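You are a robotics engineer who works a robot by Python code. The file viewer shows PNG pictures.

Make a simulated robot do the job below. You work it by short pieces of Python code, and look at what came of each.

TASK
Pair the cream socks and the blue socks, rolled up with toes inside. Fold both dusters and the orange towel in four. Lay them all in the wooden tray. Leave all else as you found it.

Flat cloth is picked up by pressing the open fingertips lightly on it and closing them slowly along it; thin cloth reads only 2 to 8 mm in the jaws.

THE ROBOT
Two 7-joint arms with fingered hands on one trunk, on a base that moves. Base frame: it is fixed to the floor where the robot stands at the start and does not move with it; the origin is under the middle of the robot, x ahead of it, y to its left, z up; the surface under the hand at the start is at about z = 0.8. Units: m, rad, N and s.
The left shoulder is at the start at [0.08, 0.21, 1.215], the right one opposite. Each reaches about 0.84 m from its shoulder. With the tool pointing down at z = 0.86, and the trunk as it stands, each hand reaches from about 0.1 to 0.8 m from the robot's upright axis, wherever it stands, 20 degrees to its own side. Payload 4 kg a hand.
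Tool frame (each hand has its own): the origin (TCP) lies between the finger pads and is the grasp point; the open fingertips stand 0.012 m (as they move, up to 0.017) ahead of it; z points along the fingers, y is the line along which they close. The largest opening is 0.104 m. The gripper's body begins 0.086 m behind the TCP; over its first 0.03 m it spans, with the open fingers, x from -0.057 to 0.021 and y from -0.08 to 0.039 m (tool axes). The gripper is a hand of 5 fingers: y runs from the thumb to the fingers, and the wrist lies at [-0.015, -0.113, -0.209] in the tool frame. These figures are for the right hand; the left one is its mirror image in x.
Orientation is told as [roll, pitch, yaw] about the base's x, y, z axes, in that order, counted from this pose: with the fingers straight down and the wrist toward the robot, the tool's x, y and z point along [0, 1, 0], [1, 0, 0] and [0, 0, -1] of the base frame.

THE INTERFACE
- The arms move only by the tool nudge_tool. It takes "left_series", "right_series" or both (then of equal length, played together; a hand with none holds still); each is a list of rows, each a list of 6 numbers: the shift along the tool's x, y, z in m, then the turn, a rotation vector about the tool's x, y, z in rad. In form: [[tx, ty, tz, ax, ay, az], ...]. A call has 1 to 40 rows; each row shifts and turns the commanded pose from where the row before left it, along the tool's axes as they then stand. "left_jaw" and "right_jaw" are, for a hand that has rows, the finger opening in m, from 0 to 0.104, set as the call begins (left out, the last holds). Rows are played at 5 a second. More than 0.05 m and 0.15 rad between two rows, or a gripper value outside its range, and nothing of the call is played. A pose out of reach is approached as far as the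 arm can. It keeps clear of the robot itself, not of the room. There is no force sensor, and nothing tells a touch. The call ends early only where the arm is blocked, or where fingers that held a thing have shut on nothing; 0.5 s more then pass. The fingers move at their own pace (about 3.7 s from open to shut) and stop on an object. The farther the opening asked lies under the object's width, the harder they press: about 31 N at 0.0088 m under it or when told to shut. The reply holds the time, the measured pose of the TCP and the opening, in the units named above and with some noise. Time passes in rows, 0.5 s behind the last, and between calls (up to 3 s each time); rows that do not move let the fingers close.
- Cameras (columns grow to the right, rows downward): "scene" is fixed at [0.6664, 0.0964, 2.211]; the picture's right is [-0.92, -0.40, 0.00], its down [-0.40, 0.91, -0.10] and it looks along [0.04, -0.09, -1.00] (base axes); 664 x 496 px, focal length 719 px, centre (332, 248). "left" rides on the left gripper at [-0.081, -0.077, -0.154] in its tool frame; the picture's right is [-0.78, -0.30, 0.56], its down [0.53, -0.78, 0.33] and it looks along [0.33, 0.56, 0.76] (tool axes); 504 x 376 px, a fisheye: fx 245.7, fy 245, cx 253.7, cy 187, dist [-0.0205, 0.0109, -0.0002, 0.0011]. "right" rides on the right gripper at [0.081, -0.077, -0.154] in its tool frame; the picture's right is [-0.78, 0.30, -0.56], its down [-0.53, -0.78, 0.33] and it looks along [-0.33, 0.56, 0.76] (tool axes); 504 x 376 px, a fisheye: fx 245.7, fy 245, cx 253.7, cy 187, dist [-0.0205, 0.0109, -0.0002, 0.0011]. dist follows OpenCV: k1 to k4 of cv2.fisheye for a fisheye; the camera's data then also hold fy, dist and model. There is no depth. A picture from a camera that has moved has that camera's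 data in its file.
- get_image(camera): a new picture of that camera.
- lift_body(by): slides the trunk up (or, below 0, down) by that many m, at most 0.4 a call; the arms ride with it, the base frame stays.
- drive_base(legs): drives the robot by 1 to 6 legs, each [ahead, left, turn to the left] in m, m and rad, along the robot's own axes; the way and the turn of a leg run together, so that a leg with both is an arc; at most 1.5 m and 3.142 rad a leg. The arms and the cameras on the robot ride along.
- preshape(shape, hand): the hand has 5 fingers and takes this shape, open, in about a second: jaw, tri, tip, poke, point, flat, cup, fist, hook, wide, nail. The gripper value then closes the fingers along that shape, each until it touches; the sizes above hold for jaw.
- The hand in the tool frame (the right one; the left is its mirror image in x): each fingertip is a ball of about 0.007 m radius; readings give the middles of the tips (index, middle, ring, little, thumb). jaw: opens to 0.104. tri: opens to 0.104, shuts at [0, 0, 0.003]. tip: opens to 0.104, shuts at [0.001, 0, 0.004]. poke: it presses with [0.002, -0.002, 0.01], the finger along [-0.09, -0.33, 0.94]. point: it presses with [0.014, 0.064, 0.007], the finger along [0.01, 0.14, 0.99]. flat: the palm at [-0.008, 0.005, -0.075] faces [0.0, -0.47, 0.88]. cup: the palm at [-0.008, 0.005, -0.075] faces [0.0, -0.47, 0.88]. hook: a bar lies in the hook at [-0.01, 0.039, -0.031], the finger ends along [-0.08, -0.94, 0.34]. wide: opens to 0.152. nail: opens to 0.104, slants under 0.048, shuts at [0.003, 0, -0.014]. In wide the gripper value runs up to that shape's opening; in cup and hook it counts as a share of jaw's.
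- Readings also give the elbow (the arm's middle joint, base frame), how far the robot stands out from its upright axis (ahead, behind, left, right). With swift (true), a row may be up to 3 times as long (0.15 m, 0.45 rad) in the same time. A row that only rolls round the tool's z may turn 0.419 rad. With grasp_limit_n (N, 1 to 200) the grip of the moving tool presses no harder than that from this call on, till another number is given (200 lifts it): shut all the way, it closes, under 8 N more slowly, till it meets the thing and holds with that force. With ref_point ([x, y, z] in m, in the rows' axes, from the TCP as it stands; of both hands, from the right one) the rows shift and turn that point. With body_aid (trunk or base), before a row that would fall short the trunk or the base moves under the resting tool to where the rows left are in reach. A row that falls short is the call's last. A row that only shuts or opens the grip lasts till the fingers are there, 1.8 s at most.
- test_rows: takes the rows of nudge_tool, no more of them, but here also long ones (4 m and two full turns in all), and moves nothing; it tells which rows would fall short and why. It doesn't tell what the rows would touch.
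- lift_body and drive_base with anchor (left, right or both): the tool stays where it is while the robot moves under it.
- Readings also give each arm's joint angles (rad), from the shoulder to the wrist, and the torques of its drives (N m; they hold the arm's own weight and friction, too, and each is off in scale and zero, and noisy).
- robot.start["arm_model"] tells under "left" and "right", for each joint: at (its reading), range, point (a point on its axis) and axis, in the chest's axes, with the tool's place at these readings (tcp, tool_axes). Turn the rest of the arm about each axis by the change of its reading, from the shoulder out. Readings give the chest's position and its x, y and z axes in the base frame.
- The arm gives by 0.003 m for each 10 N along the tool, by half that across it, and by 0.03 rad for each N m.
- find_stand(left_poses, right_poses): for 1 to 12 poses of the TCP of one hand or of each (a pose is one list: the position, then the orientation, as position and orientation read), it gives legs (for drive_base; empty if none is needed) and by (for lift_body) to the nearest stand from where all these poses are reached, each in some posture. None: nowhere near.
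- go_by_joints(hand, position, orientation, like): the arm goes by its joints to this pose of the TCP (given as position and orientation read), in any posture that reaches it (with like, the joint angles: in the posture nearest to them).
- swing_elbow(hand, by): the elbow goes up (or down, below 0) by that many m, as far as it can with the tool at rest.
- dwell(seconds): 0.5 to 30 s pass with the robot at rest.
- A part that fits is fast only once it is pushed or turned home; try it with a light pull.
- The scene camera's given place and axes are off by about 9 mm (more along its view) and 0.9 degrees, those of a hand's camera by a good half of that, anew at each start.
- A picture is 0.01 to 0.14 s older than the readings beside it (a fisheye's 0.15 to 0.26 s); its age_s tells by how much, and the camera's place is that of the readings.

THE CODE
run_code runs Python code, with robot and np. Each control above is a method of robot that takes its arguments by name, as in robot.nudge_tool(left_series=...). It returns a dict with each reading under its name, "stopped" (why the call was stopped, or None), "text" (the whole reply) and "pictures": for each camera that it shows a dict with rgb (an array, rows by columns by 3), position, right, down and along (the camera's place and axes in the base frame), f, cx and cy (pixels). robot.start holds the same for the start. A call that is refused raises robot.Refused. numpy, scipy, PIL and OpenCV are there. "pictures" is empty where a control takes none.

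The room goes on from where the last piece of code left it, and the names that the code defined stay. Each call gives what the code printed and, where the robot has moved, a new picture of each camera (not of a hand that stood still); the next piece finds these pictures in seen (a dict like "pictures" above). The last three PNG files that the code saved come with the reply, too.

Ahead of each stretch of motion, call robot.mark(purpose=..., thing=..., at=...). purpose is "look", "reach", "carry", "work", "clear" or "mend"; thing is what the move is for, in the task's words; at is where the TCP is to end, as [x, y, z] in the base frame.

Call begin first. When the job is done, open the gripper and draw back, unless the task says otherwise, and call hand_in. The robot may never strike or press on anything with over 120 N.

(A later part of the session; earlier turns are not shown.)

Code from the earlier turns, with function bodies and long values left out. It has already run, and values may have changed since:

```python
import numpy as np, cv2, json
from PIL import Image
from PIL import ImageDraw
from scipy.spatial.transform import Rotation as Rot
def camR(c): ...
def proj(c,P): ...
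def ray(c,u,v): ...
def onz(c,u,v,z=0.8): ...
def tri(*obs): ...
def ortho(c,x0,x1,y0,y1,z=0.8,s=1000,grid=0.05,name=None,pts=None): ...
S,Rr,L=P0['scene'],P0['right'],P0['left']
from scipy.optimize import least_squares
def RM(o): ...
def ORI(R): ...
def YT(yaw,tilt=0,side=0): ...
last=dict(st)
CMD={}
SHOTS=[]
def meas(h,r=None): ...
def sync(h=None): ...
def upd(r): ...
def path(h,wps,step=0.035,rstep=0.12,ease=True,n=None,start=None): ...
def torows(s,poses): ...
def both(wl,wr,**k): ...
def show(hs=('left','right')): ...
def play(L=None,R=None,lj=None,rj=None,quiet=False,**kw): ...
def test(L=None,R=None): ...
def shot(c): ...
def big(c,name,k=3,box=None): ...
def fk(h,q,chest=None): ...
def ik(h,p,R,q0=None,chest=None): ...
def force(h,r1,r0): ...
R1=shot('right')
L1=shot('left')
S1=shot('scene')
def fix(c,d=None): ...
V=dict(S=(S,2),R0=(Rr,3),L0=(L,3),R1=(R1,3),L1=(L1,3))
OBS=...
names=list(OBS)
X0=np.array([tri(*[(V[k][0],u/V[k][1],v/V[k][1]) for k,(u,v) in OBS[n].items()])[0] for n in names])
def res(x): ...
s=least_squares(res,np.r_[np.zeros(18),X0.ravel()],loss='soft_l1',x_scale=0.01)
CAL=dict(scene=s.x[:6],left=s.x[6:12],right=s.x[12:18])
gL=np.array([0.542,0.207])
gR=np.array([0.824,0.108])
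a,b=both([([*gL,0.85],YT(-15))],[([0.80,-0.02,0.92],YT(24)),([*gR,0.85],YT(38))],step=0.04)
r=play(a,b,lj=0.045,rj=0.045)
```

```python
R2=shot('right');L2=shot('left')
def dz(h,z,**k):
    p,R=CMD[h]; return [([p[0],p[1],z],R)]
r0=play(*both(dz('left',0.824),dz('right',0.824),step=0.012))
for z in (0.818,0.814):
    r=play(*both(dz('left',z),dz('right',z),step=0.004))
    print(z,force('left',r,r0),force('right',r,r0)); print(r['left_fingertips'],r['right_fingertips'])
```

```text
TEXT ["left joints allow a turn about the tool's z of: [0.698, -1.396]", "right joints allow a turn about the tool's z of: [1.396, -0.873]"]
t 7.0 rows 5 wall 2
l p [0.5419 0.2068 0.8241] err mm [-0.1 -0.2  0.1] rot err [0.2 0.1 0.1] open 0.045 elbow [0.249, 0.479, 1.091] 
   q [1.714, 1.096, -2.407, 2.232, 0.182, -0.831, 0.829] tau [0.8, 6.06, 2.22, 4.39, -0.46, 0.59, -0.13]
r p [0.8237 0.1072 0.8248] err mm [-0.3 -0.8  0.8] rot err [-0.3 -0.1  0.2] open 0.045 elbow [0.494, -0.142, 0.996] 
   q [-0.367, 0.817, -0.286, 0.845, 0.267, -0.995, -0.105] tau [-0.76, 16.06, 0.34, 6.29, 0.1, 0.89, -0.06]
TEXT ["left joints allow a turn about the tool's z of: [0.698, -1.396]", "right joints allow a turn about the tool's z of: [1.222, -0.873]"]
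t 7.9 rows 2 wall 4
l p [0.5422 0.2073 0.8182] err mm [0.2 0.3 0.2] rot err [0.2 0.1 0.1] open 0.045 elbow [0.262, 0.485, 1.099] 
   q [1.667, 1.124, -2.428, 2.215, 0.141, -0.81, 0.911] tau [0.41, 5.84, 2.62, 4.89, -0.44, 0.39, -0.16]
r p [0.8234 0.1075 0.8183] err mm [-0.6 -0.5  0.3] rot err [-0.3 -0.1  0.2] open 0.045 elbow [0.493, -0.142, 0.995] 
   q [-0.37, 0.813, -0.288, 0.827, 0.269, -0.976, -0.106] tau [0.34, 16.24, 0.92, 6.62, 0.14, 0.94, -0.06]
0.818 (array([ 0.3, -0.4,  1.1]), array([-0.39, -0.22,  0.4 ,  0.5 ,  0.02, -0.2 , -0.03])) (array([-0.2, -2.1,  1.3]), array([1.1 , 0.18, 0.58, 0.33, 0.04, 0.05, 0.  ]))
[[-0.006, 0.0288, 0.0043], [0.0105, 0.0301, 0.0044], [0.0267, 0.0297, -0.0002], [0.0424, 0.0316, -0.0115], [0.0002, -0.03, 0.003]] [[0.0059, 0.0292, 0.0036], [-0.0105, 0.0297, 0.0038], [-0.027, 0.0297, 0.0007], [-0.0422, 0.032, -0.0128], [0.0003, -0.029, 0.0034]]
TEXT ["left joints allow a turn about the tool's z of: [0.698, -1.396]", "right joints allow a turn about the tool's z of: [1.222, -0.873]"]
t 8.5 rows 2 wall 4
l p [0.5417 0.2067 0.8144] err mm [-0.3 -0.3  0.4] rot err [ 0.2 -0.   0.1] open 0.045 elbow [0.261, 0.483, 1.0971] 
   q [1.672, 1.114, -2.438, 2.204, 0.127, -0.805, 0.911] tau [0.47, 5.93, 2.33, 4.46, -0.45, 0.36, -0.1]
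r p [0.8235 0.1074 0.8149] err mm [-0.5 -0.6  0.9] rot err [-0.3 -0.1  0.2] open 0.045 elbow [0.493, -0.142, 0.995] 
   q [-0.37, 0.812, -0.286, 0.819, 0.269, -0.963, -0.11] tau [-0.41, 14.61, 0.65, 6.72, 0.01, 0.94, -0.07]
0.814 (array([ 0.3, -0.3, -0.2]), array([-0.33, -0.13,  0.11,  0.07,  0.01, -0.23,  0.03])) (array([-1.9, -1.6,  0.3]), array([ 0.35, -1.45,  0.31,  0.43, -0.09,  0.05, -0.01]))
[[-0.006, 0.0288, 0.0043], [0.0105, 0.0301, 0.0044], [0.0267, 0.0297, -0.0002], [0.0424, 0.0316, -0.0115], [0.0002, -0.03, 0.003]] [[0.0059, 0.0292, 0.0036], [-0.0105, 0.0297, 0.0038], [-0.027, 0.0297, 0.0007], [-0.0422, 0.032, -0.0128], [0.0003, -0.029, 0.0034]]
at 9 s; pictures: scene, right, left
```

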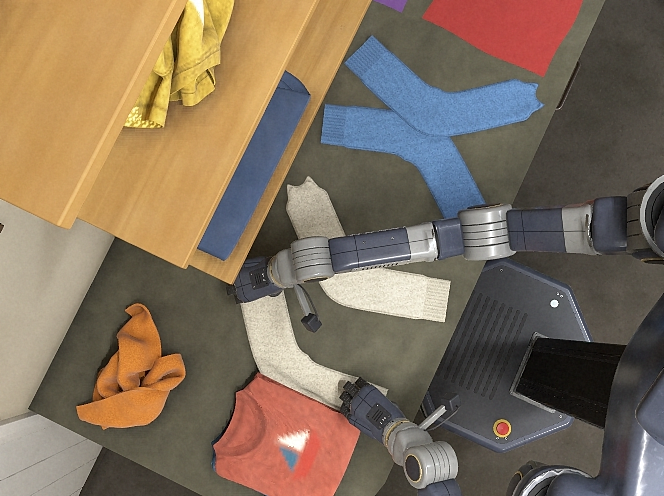

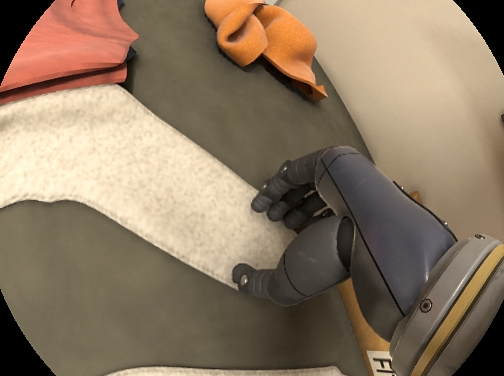

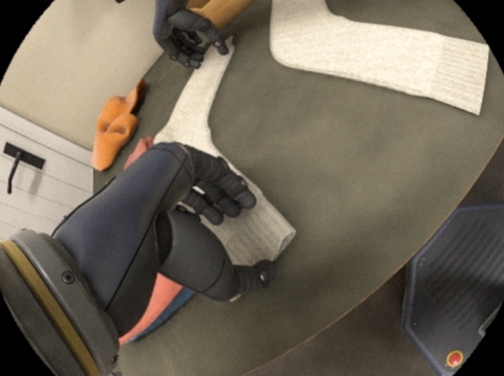

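```python
z=0.810
r=play(*both(dz('left',z),dz('right',z),step=0.004))
print(z,force('left',r,r0),force('right',r,r0)); print(r['left_fingertips'],r['right_fingertips'])
big(shot('right'),'r.png',3,(100,100,400,350));big(shot('left'),'l.png',3,(100,100,400,350))
```

```text
TEXT ["left joints allow a turn about the tool's z of: [0.698, -1.571]", "right joints allow a turn about the tool's z of: [1.222, -0.698]"]
t 9.3 rows 1 wall 6
l p [0.5417 0.2068 0.8126] err mm [-0.3 -0.2  2.6] rot err [ 0.1 -0.3  0.1] open 0.045 elbow [0.259, 0.482, 1.095] 
   q [1.677, 1.11, -2.443, 2.196, 0.119, -0.796, 0.911] tau [0.72, 5.99, 1.65, 3.5, -0.11, 0.28, -0.19]
r p [0.8238 0.108  0.8138] err mm [-0.2  0.   3.8] rot err [-0.  -0.2  0.2] open 0.0461 elbow [0.493, -0.141, 0.995] 
   q [-0.372, 0.812, -0.286, 0.812, 0.269, -0.953, -0.11] tau [-0.94, 13.8, 0.27, 5.03, -0.01, 0.36, 0.01]
0.81 (array([ 0.2, -0.3, -3.2]), array([-0.08, -0.07, -0.57, -0.89,  0.35, -0.31, -0.06])) (array([-1.1, -0.4, -2.9]), array([-0.18, -2.26, -0.07, -1.26, -0.11, -0.53,  0.07]))
[[-0.006, 0.0288, 0.0043], [0.0105, 0.0301, 0.0044], [0.0267, 0.0297, -0.0002], [0.0424, 0.0316, -0.0115], [0.0002, -0.03, 0.003]] [[0.006, 0.0292, 0.0034], [-0.011, 0.029, 0.0043], [-0.027, 0.0297, 0.0007], [-0.0422, 0.032, -0.0128], [0.0003, -0.029, 0.0034]]
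at 9 s; pictures: scene, r.png, l.png
```

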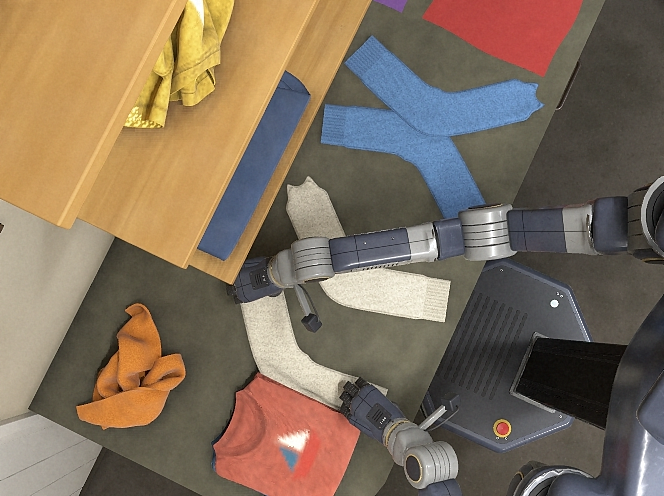

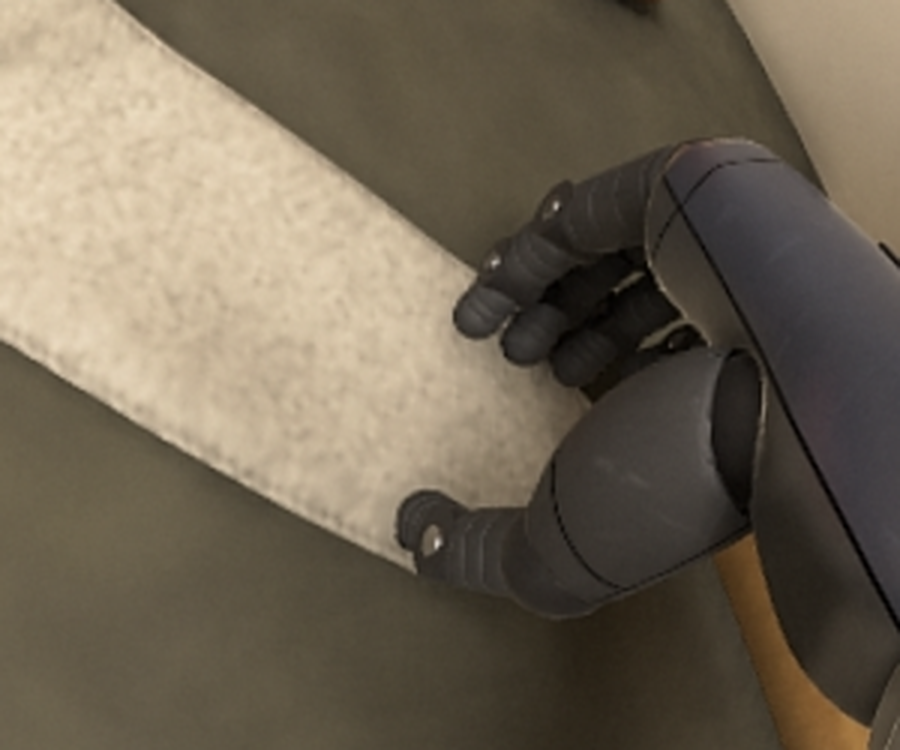

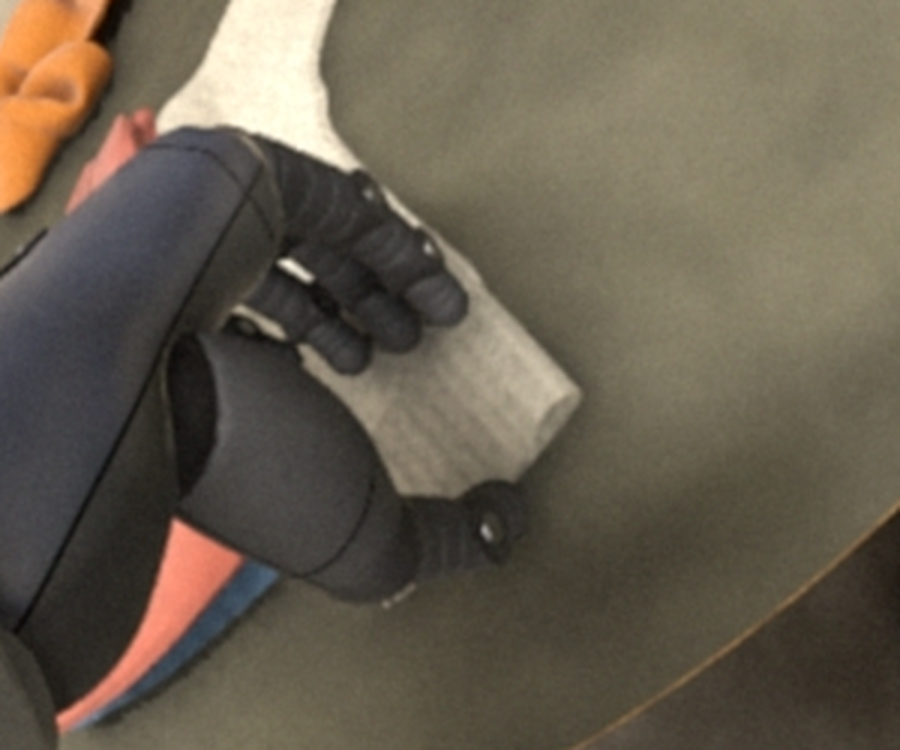

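```python
def hold(h,n): return [CMD[h]]*n
r=play(hold('left',7),hold('right',7),lj=0,rj=0)
print(r['left_fingertips'],r['right_fingertips'])
big(shot('right'),'r.png',3,(100,100,400,350));big(shot('left'),'l.png',3,(100,100,400,350))
```

```text
TEXT ["left joints allow a turn about the tool's z of: [0.698, -1.571]", "right joints allow a turn about the tool's z of: [1.222, -0.698]"]
t 13.0 rows 7 wall 59
l p [0.5418 0.2064 0.8129] err mm [-0.2 -0.6  2.9] rot err [ 0.1 -0.3 -0. ] open 0.0 elbow [0.26, 0.483, 1.096] 
   q [1.674, 1.112, -2.44, 2.196, 0.124, -0.792, 0.909] tau [0.22, 6.14, 1.42, 2.9, -0.1, 0.17, -0.15]
r p [0.8243 0.1074 0.8148] err mm [ 0.3 -0.6  4.8] rot err [-0.1 -0.3  0.2] open 0.0 elbow [0.493, -0.141, 0.995] 
   q [-0.372, 0.815, -0.286, 0.81, 0.269, -0.955, -0.11] tau [-0.88, 12.0, 0.06, 4.61, 0.12, 0.34, -0.06]
[[-0.006, 0.0042, 0.0047], [0.0096, 0.0028, 0.0037], [0.0277, 0.0003, 0.0003], [0.0424, 0.0012, -0.0115], [-0.0002, -0.0072, 0.0032]] [[0.006, 0.005, 0.0057], [-0.0055, 0.0033, 0.0052], [-0.0263, -0.0005, 0.0009], [-0.0419, 0.0021, -0.0119], [0.001, -0.0083, 0.004]]
at 13 s; pictures: scene, right, left, r.png, l.png
```

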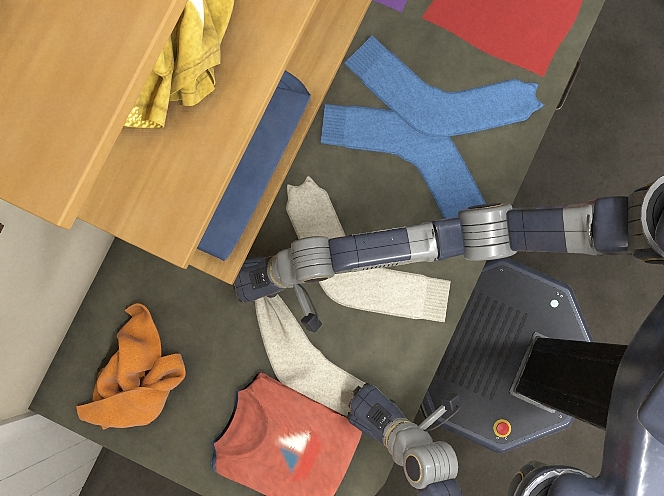

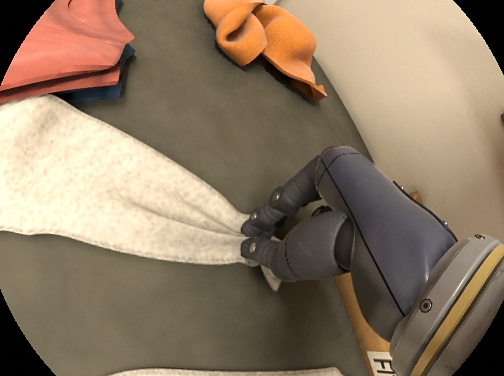

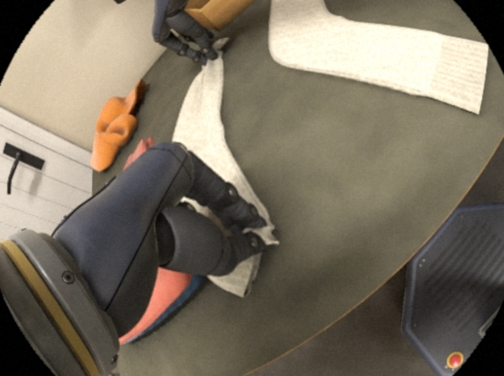

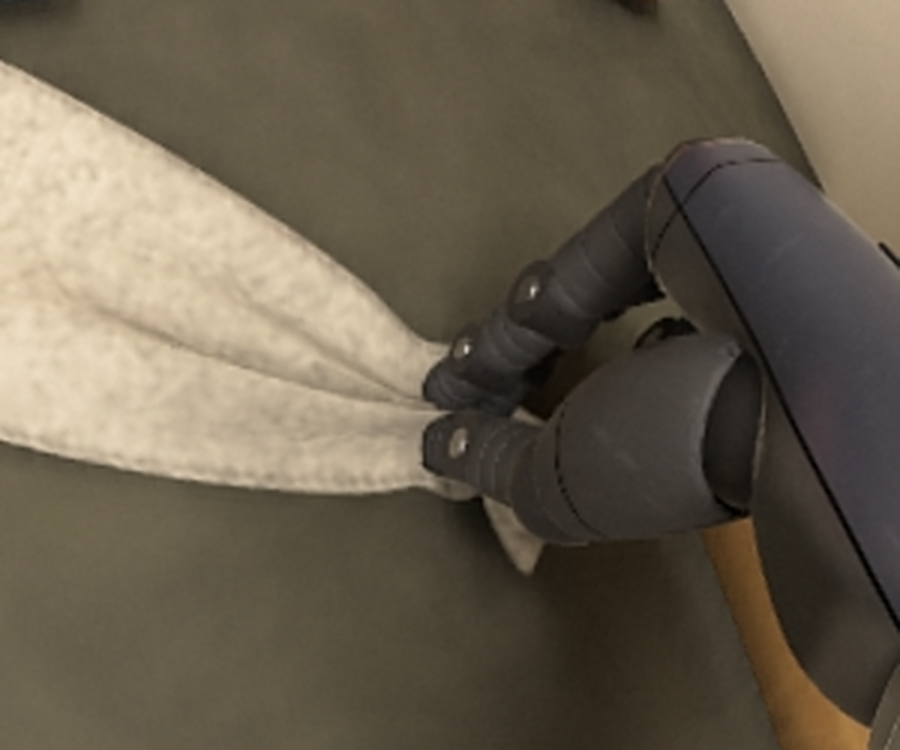

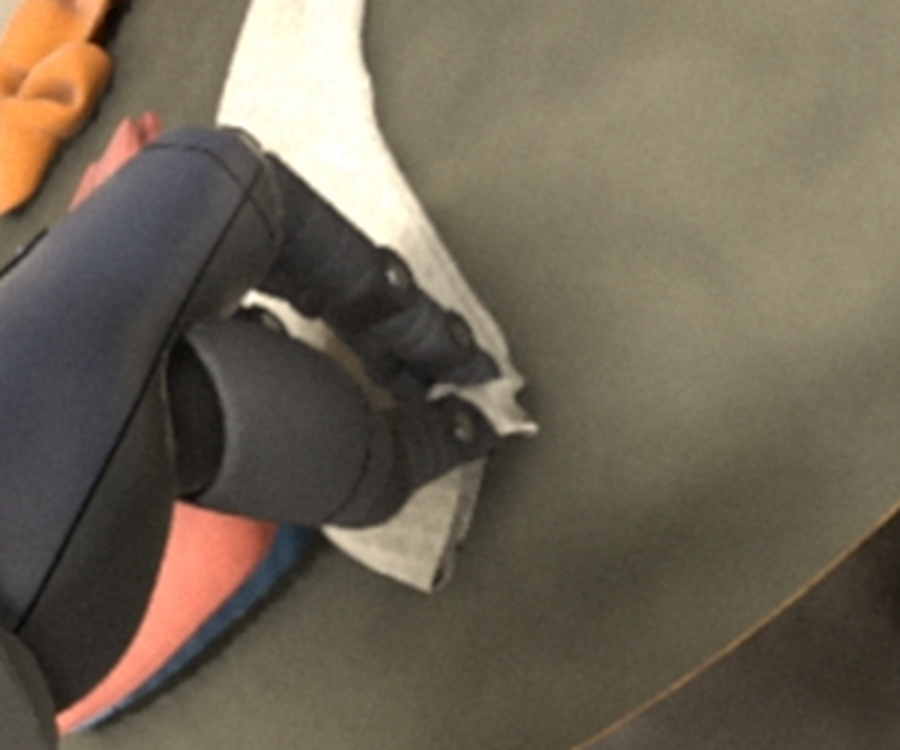

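```python
robot.mark(purpose='carry',thing='cream sock',at=[0.81,-0.085,0.82])
a,b=both([([0.544,0.203,0.85],YT(-15)),([0.535,0.13,0.90],YT(-12))],[([0.822,0.106,0.85],YT(38)),([0.812,0.04,0.90],YT(41))],step=0.02)
r=play(a,b)
print(r['left_fingertips'],r['right_fingertips'])
big(shot('right'),'r.png',2);big(shot('left'),'l.png',2)
```

```text
TEXT ["left joints allow a turn about the tool's z of: [0.873, -0.698]", "right joints allow a turn about the tool's z of: [1.92, -1.222]"]
t 15.4 rows 9 wall 18
l p [0.5346 0.1297 0.9012] err mm [-0.4 -0.3  1.2] rot err [-0.1  0.  -0.2] open 0.0 elbow [0.346, 0.449, 1.039] 
   q [1.318, 0.906, -2.166, 2.447, 0.173, -1.422, 1.028] tau [0.42, 5.33, 2.14, 3.96, -0.57, 0.41, -0.21]
r p [0.8117 0.0387 0.9004] err mm [-0.3 -1.3  0.4] rot err [ 0.2 -0.1 -0.1] open 0.0 elbow [0.49, -0.174, 0.985] 
   q [-0.213, 0.763, -0.255, 1.196, 0.342, -1.302, -0.239] tau [-0.29, 14.6, 0.77, 5.99, 0.24, 0.79, -0.07]
[[-0.006, 0.0042, 0.0047], [0.0078, 0.0029, 0.0041], [0.0277, 0.0003, 0.0003], [0.0424, 0.0012, -0.0115], [-0.0002, -0.0072, 0.0032]] [[0.006, 0.005, 0.0057], [-0.0054, 0.0051, 0.005], [-0.0263, -0.0005, 0.0009], [-0.0419, 0.0021, -0.0119], [0.001, -0.0083, 0.004]]
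at 16 s; pictures: scene, right, left, r.png, l.png
```

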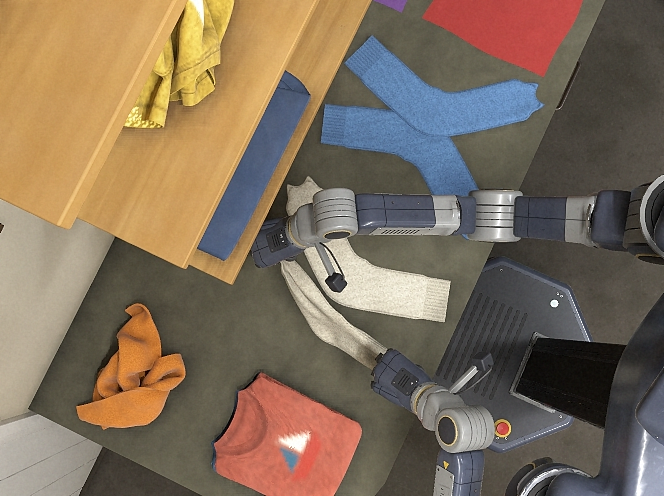

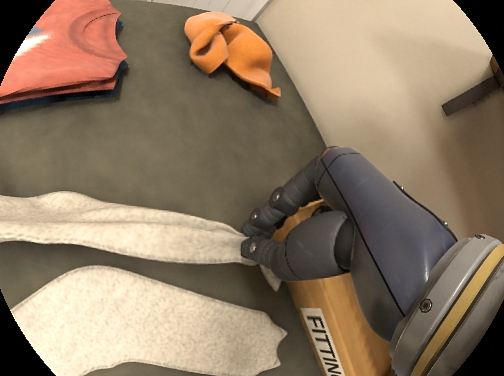

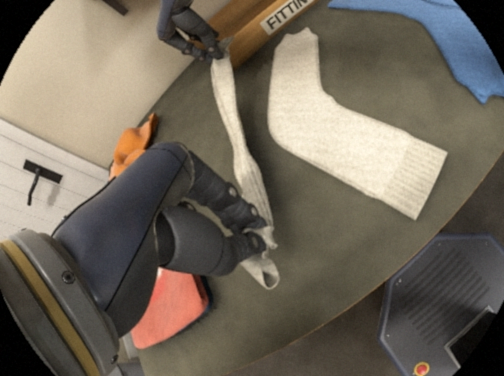

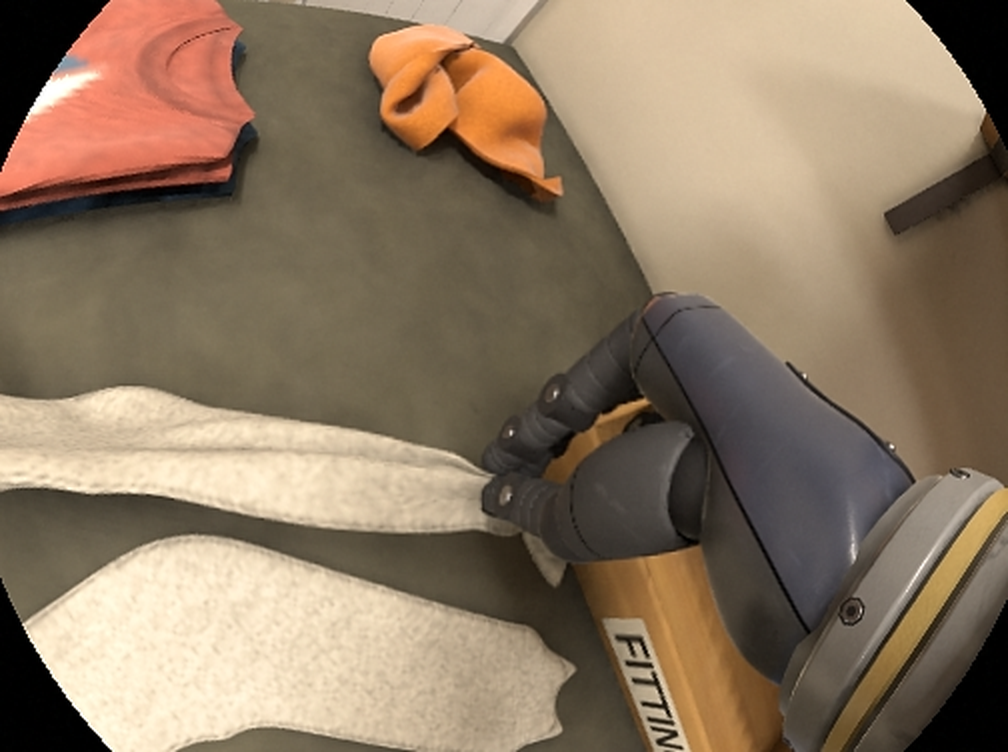

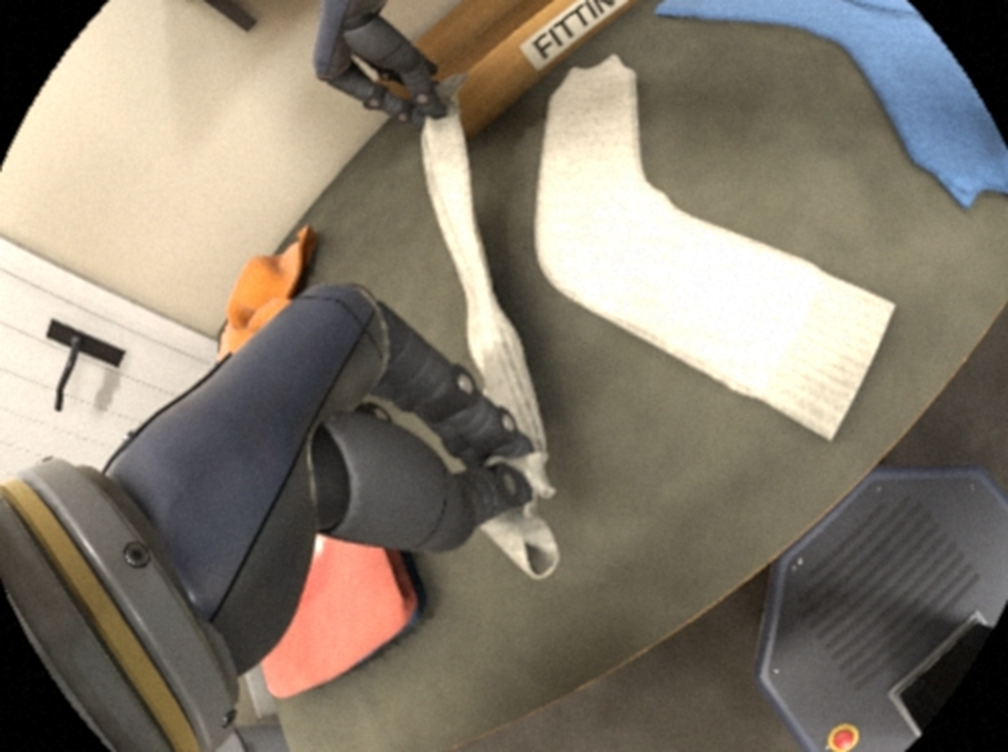

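```python
def rigid(A,B):
    A=np.array(A);B=np.array(B);a=A.mean(0);b=B.mean(0);u,s,vt=np.linalg.svd((B-b).T@(A-a));R=u@vt
    return (lambda p:(np.array(p)-a)@R.T+b),np.degrees(np.arctan2(R[1,0],R[0,0]))
T,ang=rigid([(0.512,0.2568),(0.5207,0.1794),(0.8389,0.0499),(0.8745,0.0775)],[(0.4724,0.0166),(0.4943,-0.0619),(0.8311,-0.138),(0.8623,-0.105)])
tl,tr=T(gL),T(gR); print(ang,tl,tr)
tl=tl+[0.018,0.0]
a,b=both([([0.528,0.085,0.885],YT(-10)),([0.528,0.025,0.858],YT(-8)),([*tl,0.824],YT(-7))],[([0.811,0.018,0.885],YT(43)),([0.81,-0.04,0.858],YT(45)),([*tr,0.824],YT(46))],step=0.02)
test(a,b)
r=play(a,b)
big(shot('right'),'r.png',2);big(shot('left'),'l.png',2)
```

```text
9.179642406404742 [ 0.51180597 -0.02987768] [ 0.80598791 -0.0826222 ]
['every row is in reach', 'left fingertips at the last pose, as now bent (base frame): [[0.533, -0.036, 0.819], [0.533, -0.022, 0.82], [0.533, -0.003, 0.823], [0.537, 0.013, 0.836], [0.522, -0.029, 0.821]]', 'right fingertips at the last pose, as now bent (base frame): [[0.805, -0.075, 0.82], [0.813, -0.084, 0.82], [0.824, -0.103, 0.824], [0.837, -0.111, 0.837], [0.798, -0.089, 0.821]]']
TEXT ["left joints allow a turn about the tool's z of: [3.84, -0.524]", "right joints allow a turn about the tool's z of: [2.618, -1.222]"]
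t 18.8 rows 11 wall 29
l p [ 0.5297 -0.0302  0.8245] err mm [-0.1 -0.3  0.5] rot err [-0.1 -0.1  0.1] open 0.0 elbow [0.353, 0.272, 0.926] 
   q [0.634, 0.246, -1.874, 1.96, -0.354, -1.604, 1.103] tau [0.47, 2.5, 0.94, 5.44, -0.67, 0.32, -0.12]
r p [ 0.8056 -0.083   0.8247] err mm [-0.4 -0.4  0.7] rot err [ 0.   0.2 -0.1] open 0.0 elbow [0.45, -0.22, 0.954] 
   q [0.037, 0.586, -0.195, 1.201, 0.504, -1.262, -0.674] tau [-0.43, 12.89, 0.19, 6.39, 0.4, 0.71, -0.01]
at 19 s; pictures: scene, right, left, r.png, l.png
```

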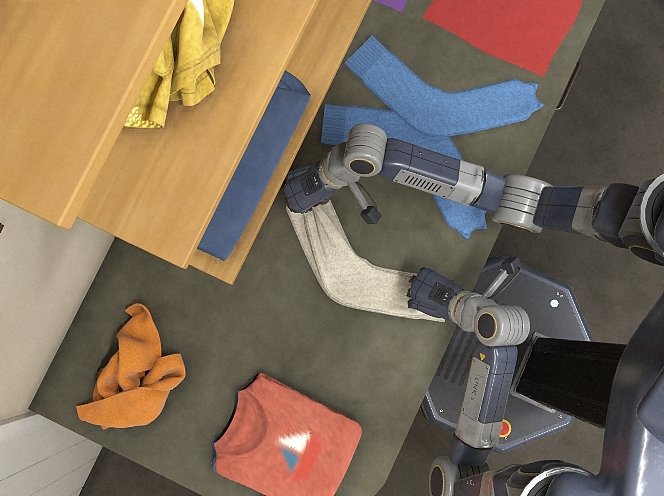

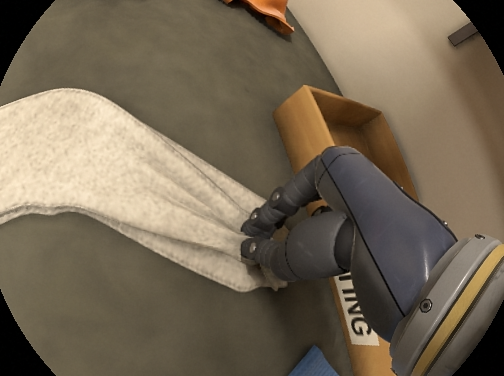

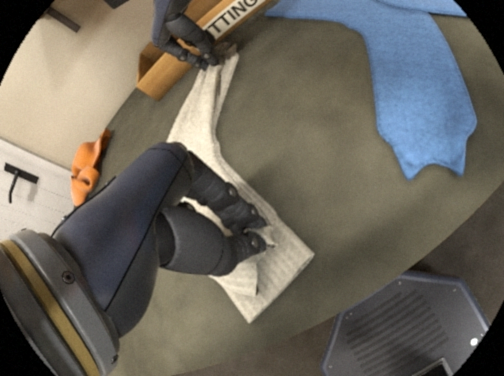

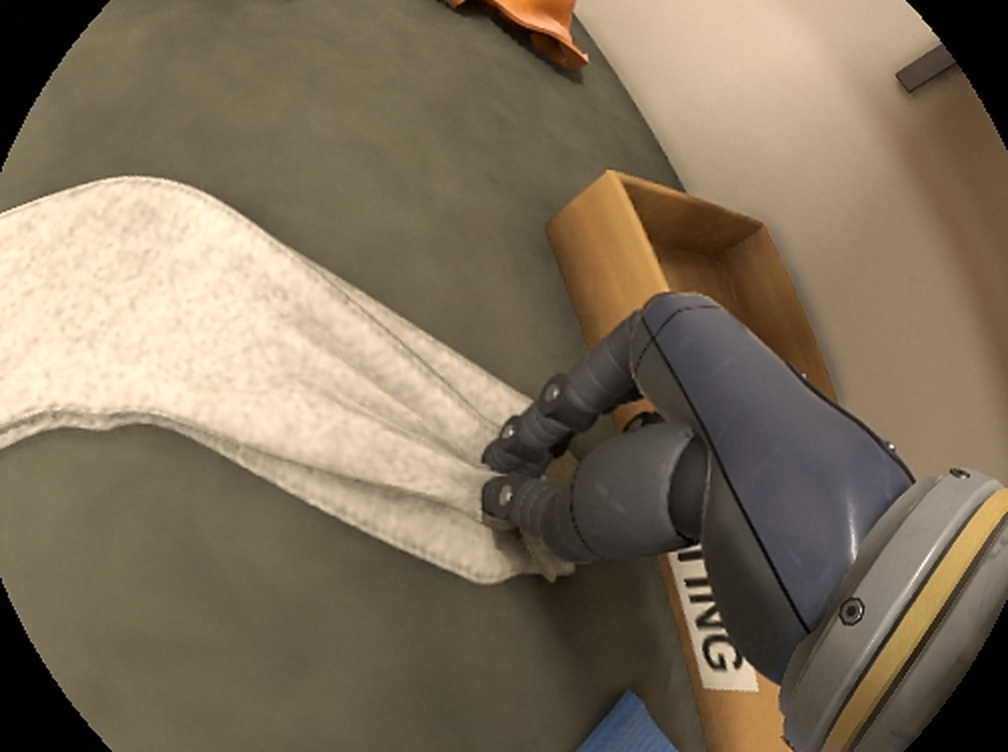

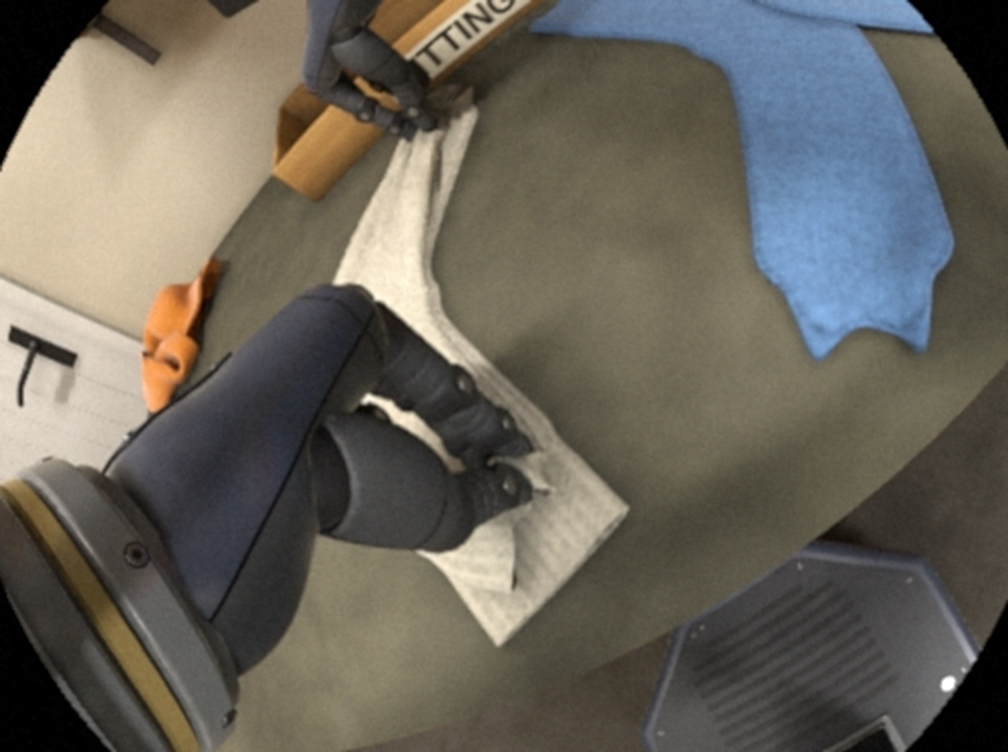

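```python
robot.mark(purpose='clear',thing='cream sock',at=[0.79,-0.12,0.89])
a,b=both([([tl[0]-0.003,tl[1],0.820],None),([tl[0]-0.022,tl[1],0.820],None)],[([*tr,0.819],None),([*tr,0.8185],None)],step=0.005,ease=False)
r=play(a,b,lj=0.045,rj=0.05,quiet=True)
a,b=both([([0.508,-0.028,0.86],None),([0.54,0.08,0.90],YT(-25))],[([0.804,-0.084,0.86],None),([0.76,-0.19,0.90],YT(46))],step=0.03)
r=play(a,b)
big(shot('right'),'r.png',2);big(shot('left'),'l.png',2)
ortho(fix(shot('scene')),0.4,0.95,-0.35,0.25,z=0.808,s=1800,name='o.png')
```

```text
TEXT ["left joints allow a turn about the tool's z of: [1.571, -0.698]", "right joints allow a turn about the tool's z of: [2.618, -1.222]"]
TEXT ["left joints allow a turn about the tool's z of: [4.363, -2.793]", "right joints allow a turn about the tool's z of: [3.84, -2.443]"]
t 22.4 rows 8 wall 8
l p [0.5392 0.0802 0.9005] err mm [-0.8  0.2  0.5] rot err [ 0.1 -0.2  0.1] open 0.0457 elbow [0.362, 0.41, 0.999] 
   q [1.189, 0.738, -2.046, 2.375, 0.223, -1.433, 0.766] tau [0.91, 4.78, 1.96, 4.69, -0.47, 0.65, -0.15]
r p [ 0.7593 -0.19    0.9013] err mm [-0.7 -0.   1.3] rot err [ 0.   0.2 -0.1] open 0.05 elbow [0.438, -0.25, 0.951] 
   q [0.264, 0.562, -0.117, 1.511, 0.578, -1.641, -0.785] tau [-0.81, 11.93, 0.11, 5.3, 0.5, 0.69, -0.04]
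at 22 s; pictures: scene, right, left, r.png, l.png, o.png
```

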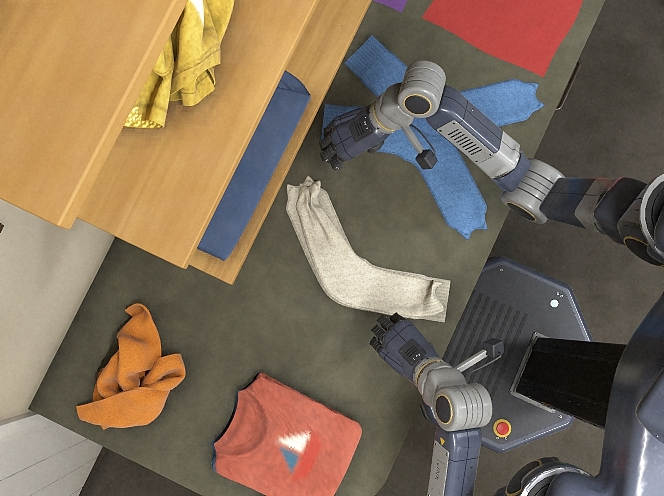

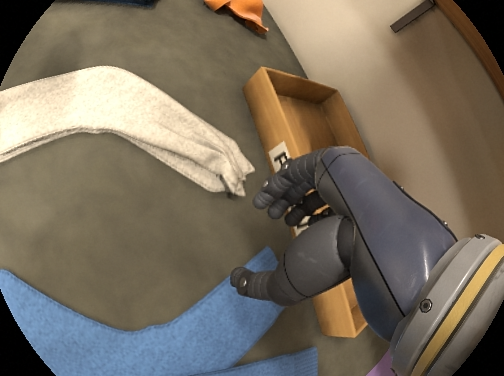

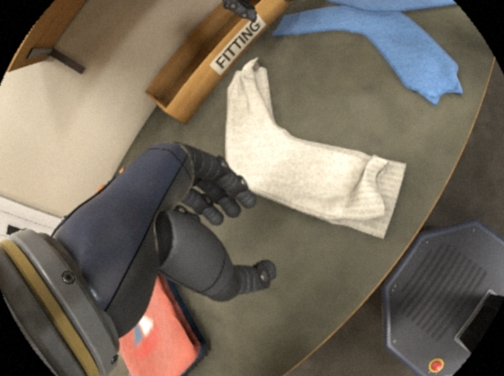

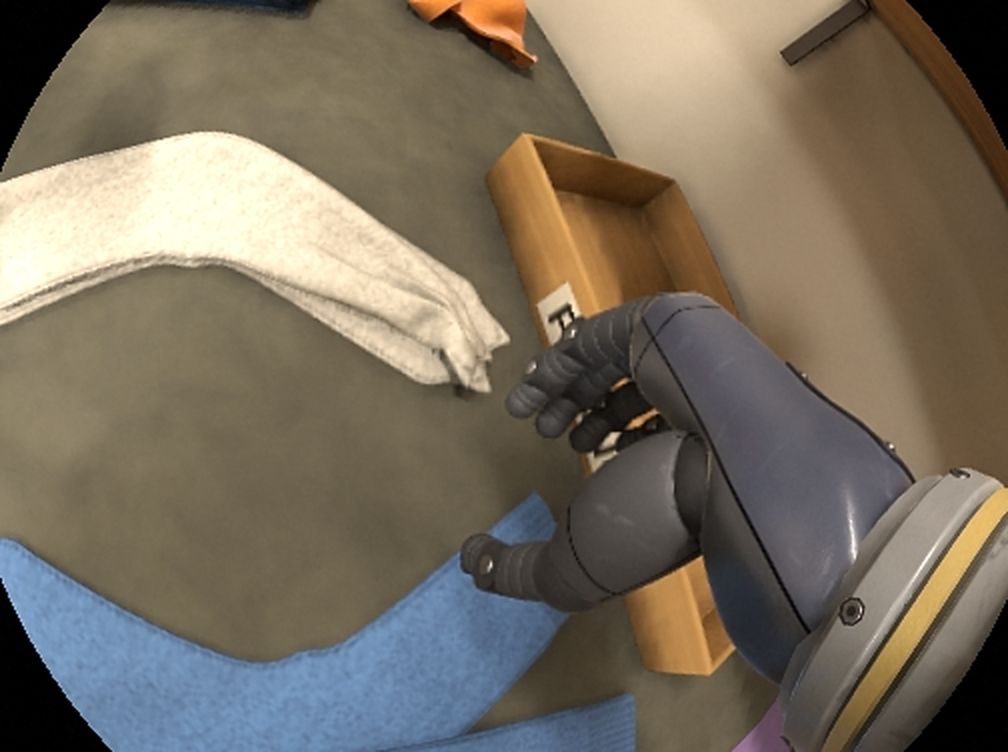

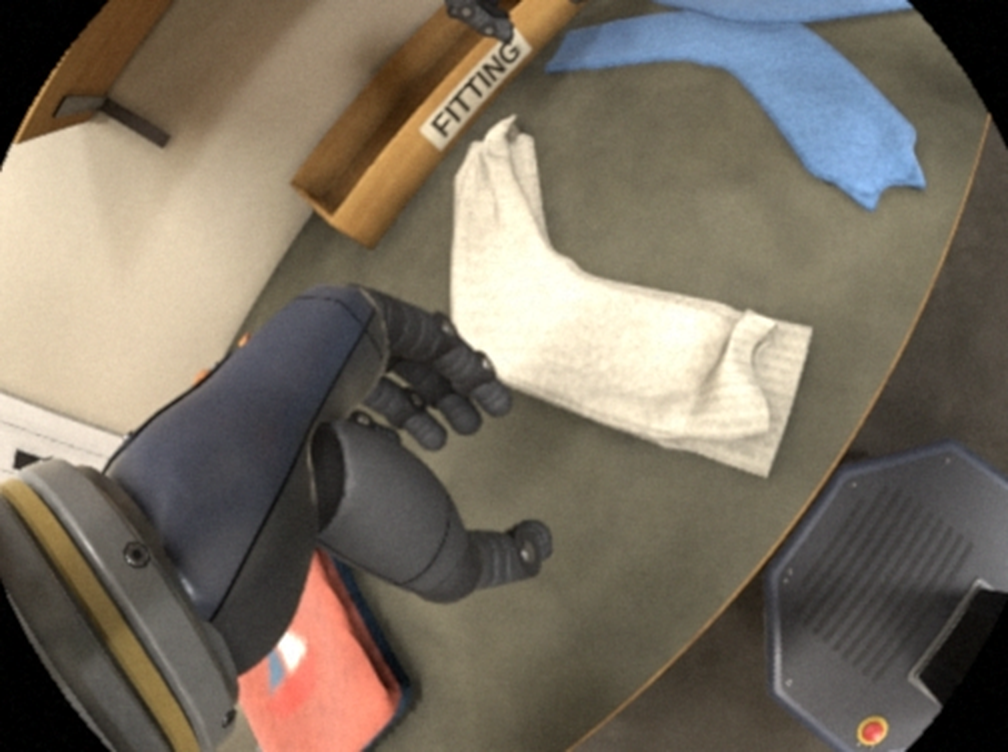

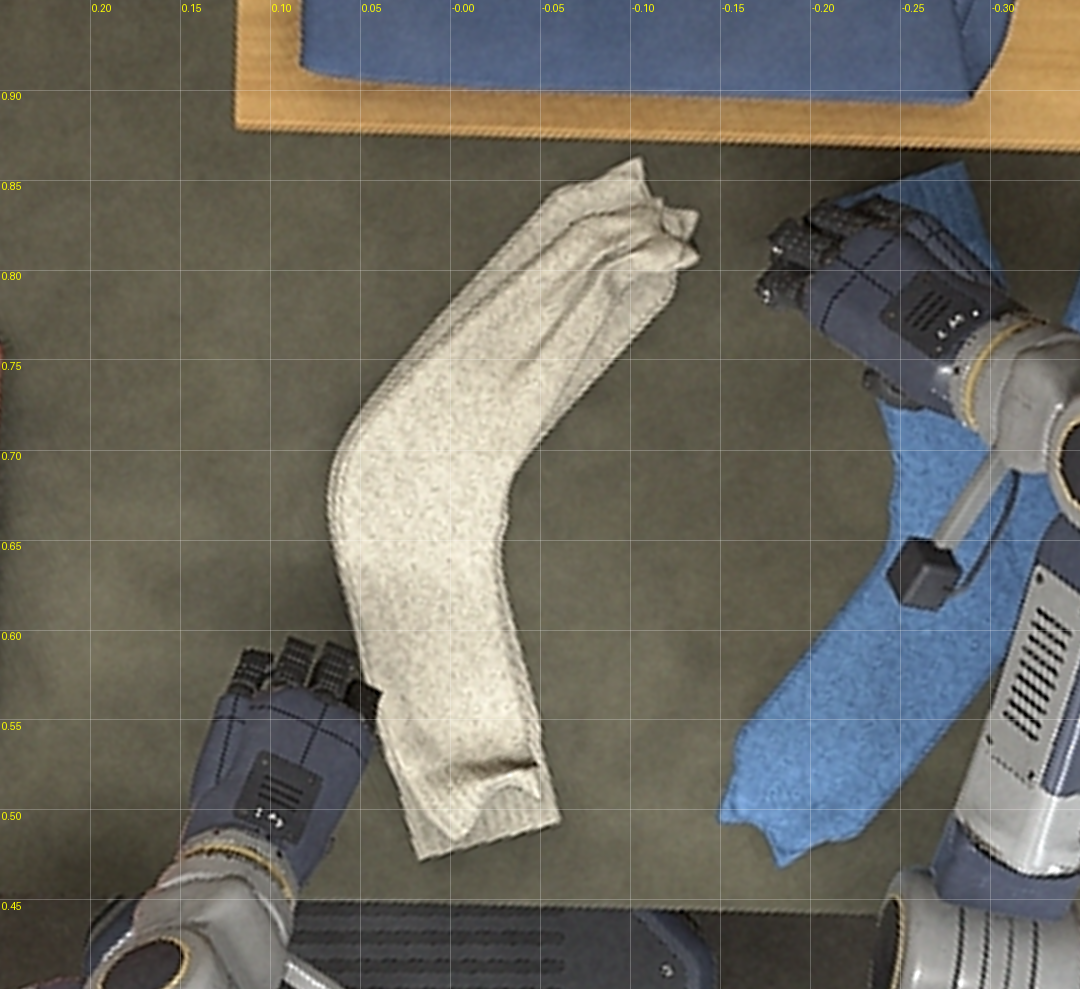

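```python
ZT=0.8005
def tipsT(h,o):
    sx=1 if h=='right' else -1; y=o/2+0.007
    return np.array([[0.006*sx,y,0.004],[-0.011*sx,y,0.004],[0,-y,0.003]])
def ztouch(h,R,o,zf=ZT,zt=ZT):
    t=tipsT(h,o)@R.T
    return max(zf+0.007-t[:2,2].min(),zt+0.007-t[2,2])
def uv(yaw):
    a=np.radians(yaw); return np.array([np.cos(a),np.sin(a)]),np.array([-np.sin(a),np.cos(a)])
yaw=-41; f_,v_=uv(yaw); N=np.array([0.838,-0.115])
g=N-0.021*f_-0.005*v_; print(g)
Rg=YT(yaw,-2)
a,b=both([([0.72,-0.03,0.885],YT(-35)),([*g,0.84],Rg)],[([0.68,-0.29,0.90],YT(60))],step=0.04)
test(a,b)
robot.mark(purpose='reach',thing='toes of the cream socks',at=[*g,0.812])
r=play(a,b,lj=0.038)
big(shot('right'),'r.png',2);big(shot('left'),'l.png',2)
```

```text
[ 0.8188708  -0.10499631]
['every row is in reach', 'left fingertips at the last pose, as now bent (base frame): [[0.837, -0.129, 0.835], [0.848, -0.116, 0.835], [0.859, -0.104, 0.839], [0.871, -0.094, 0.851], [0.795, -0.085, 0.838]]', 'right fingertips at the last pose, as now bent (base frame): [[0.691, -0.259, 0.897], [0.705, -0.268, 0.897], [0.719, -0.276, 0.901], [0.734, -0.282, 0.913], [0.663, -0.319, 0.898]]']
TEXT ["left joints allow a turn about the tool's z of: [0.873, -1.396]", "right joints allow a turn about the tool's z of: [4.712, -2.443]"]
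t 25.1 rows 11 wall 2
l p [ 0.8182 -0.1066  0.8411] err mm [-0.7 -1.6  1.1] rot err [0.2 0.1 0.3] open 0.0385 elbow [0.56, 0.211, 1.063] 
   q [-0.063, 1.065, -1.185, 0.871, 0.84, -0.908, 0.183] tau [0.97, 13.8, 3.04, 3.81, -0.12, 0.78, -0.1]
r p [ 0.6799 -0.2914  0.9008] err mm [-0.1 -1.4  0.8] rot err [ 0.3 -0.  -0.1] open 0.05 elbow [0.412, -0.279, 0.944] 
   q [0.543, 0.52, -0.045, 1.574, 0.738, -1.96, -1.213] tau [-0.36, 10.85, 0.05, 4.83, 0.68, 0.28, -0.08]
at 25 s; pictures: scene, right, left, r.png, l.png
```

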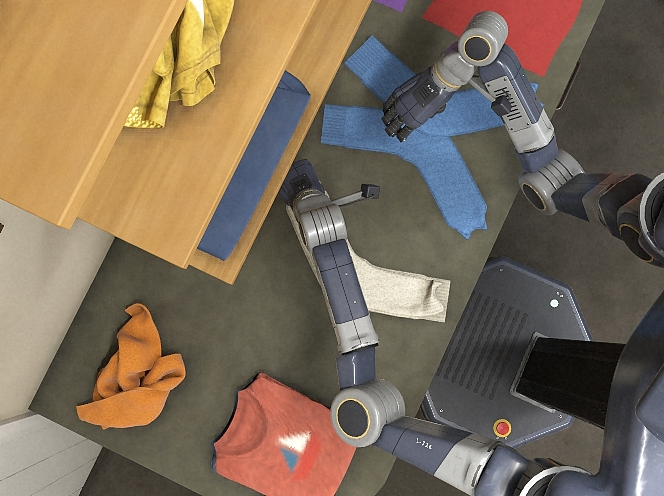

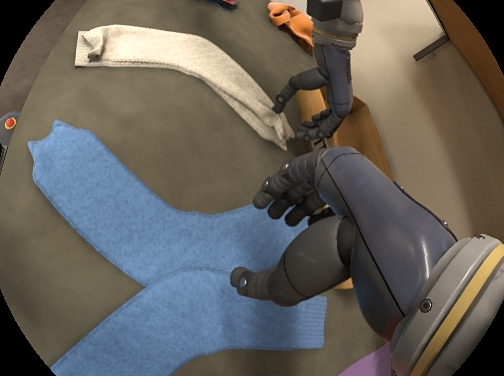

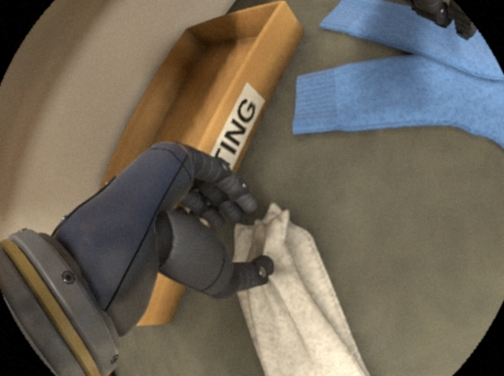

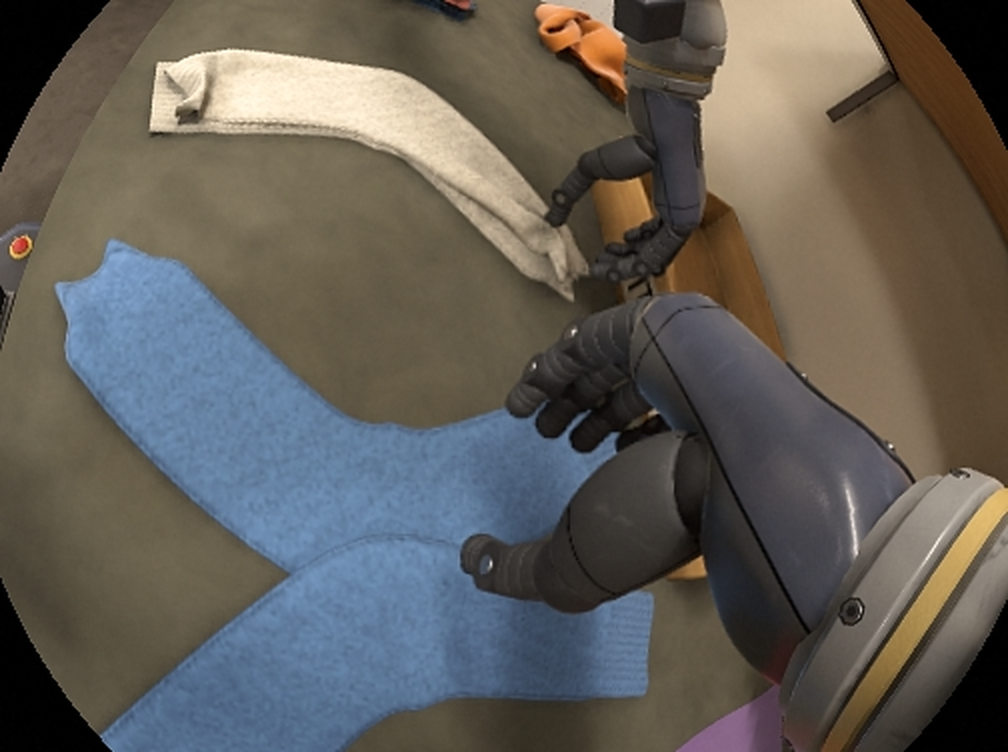

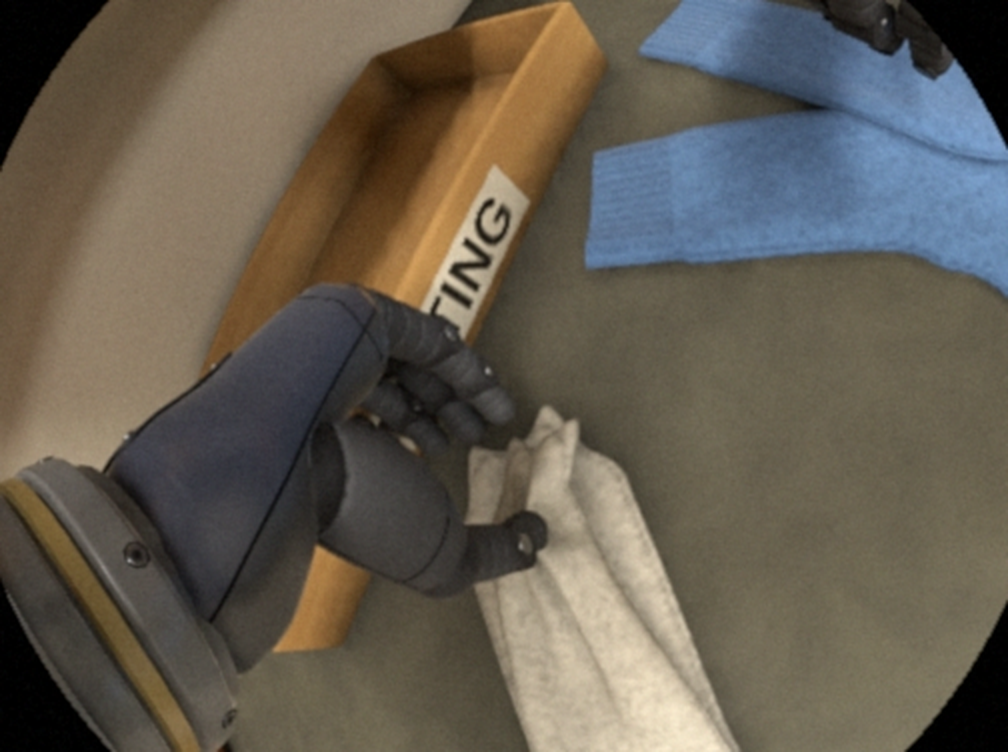

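```python
def overlay(c,pts,name,k=4,box=None,r=4):
    c=fix(c); im=Image.fromarray(c['rgb']); box=box or (0,0,im.width,im.height); im=im.crop(box); im=im.resize((int(im.width*k),int(im.height*k)),Image.LANCZOS); d=ImageDraw.Draw(im)
    for i,p in enumerate(pts):
        a,b=(proj(c,p)-box[:2])*k; d.ellipse([a-r,b-r,a+r,b+r],outline=(255,0,0)); d.text((a+5,b-5),str(i),fill=(255,0,0))
    im.save(name)
cl,cr=shot('left'),shot('right')
tips=np.array([*g,0.811])+np.array(last['left_fingertips'])@Rg.T-[0,0,0.005]
overlay(cl,tips,'l.png',5,(170,130,370,330)); overlay(cr,tips,'r.png',6,(230,60,370,180))
```

```text
at 25 s; pictures: l.png, r.png
```

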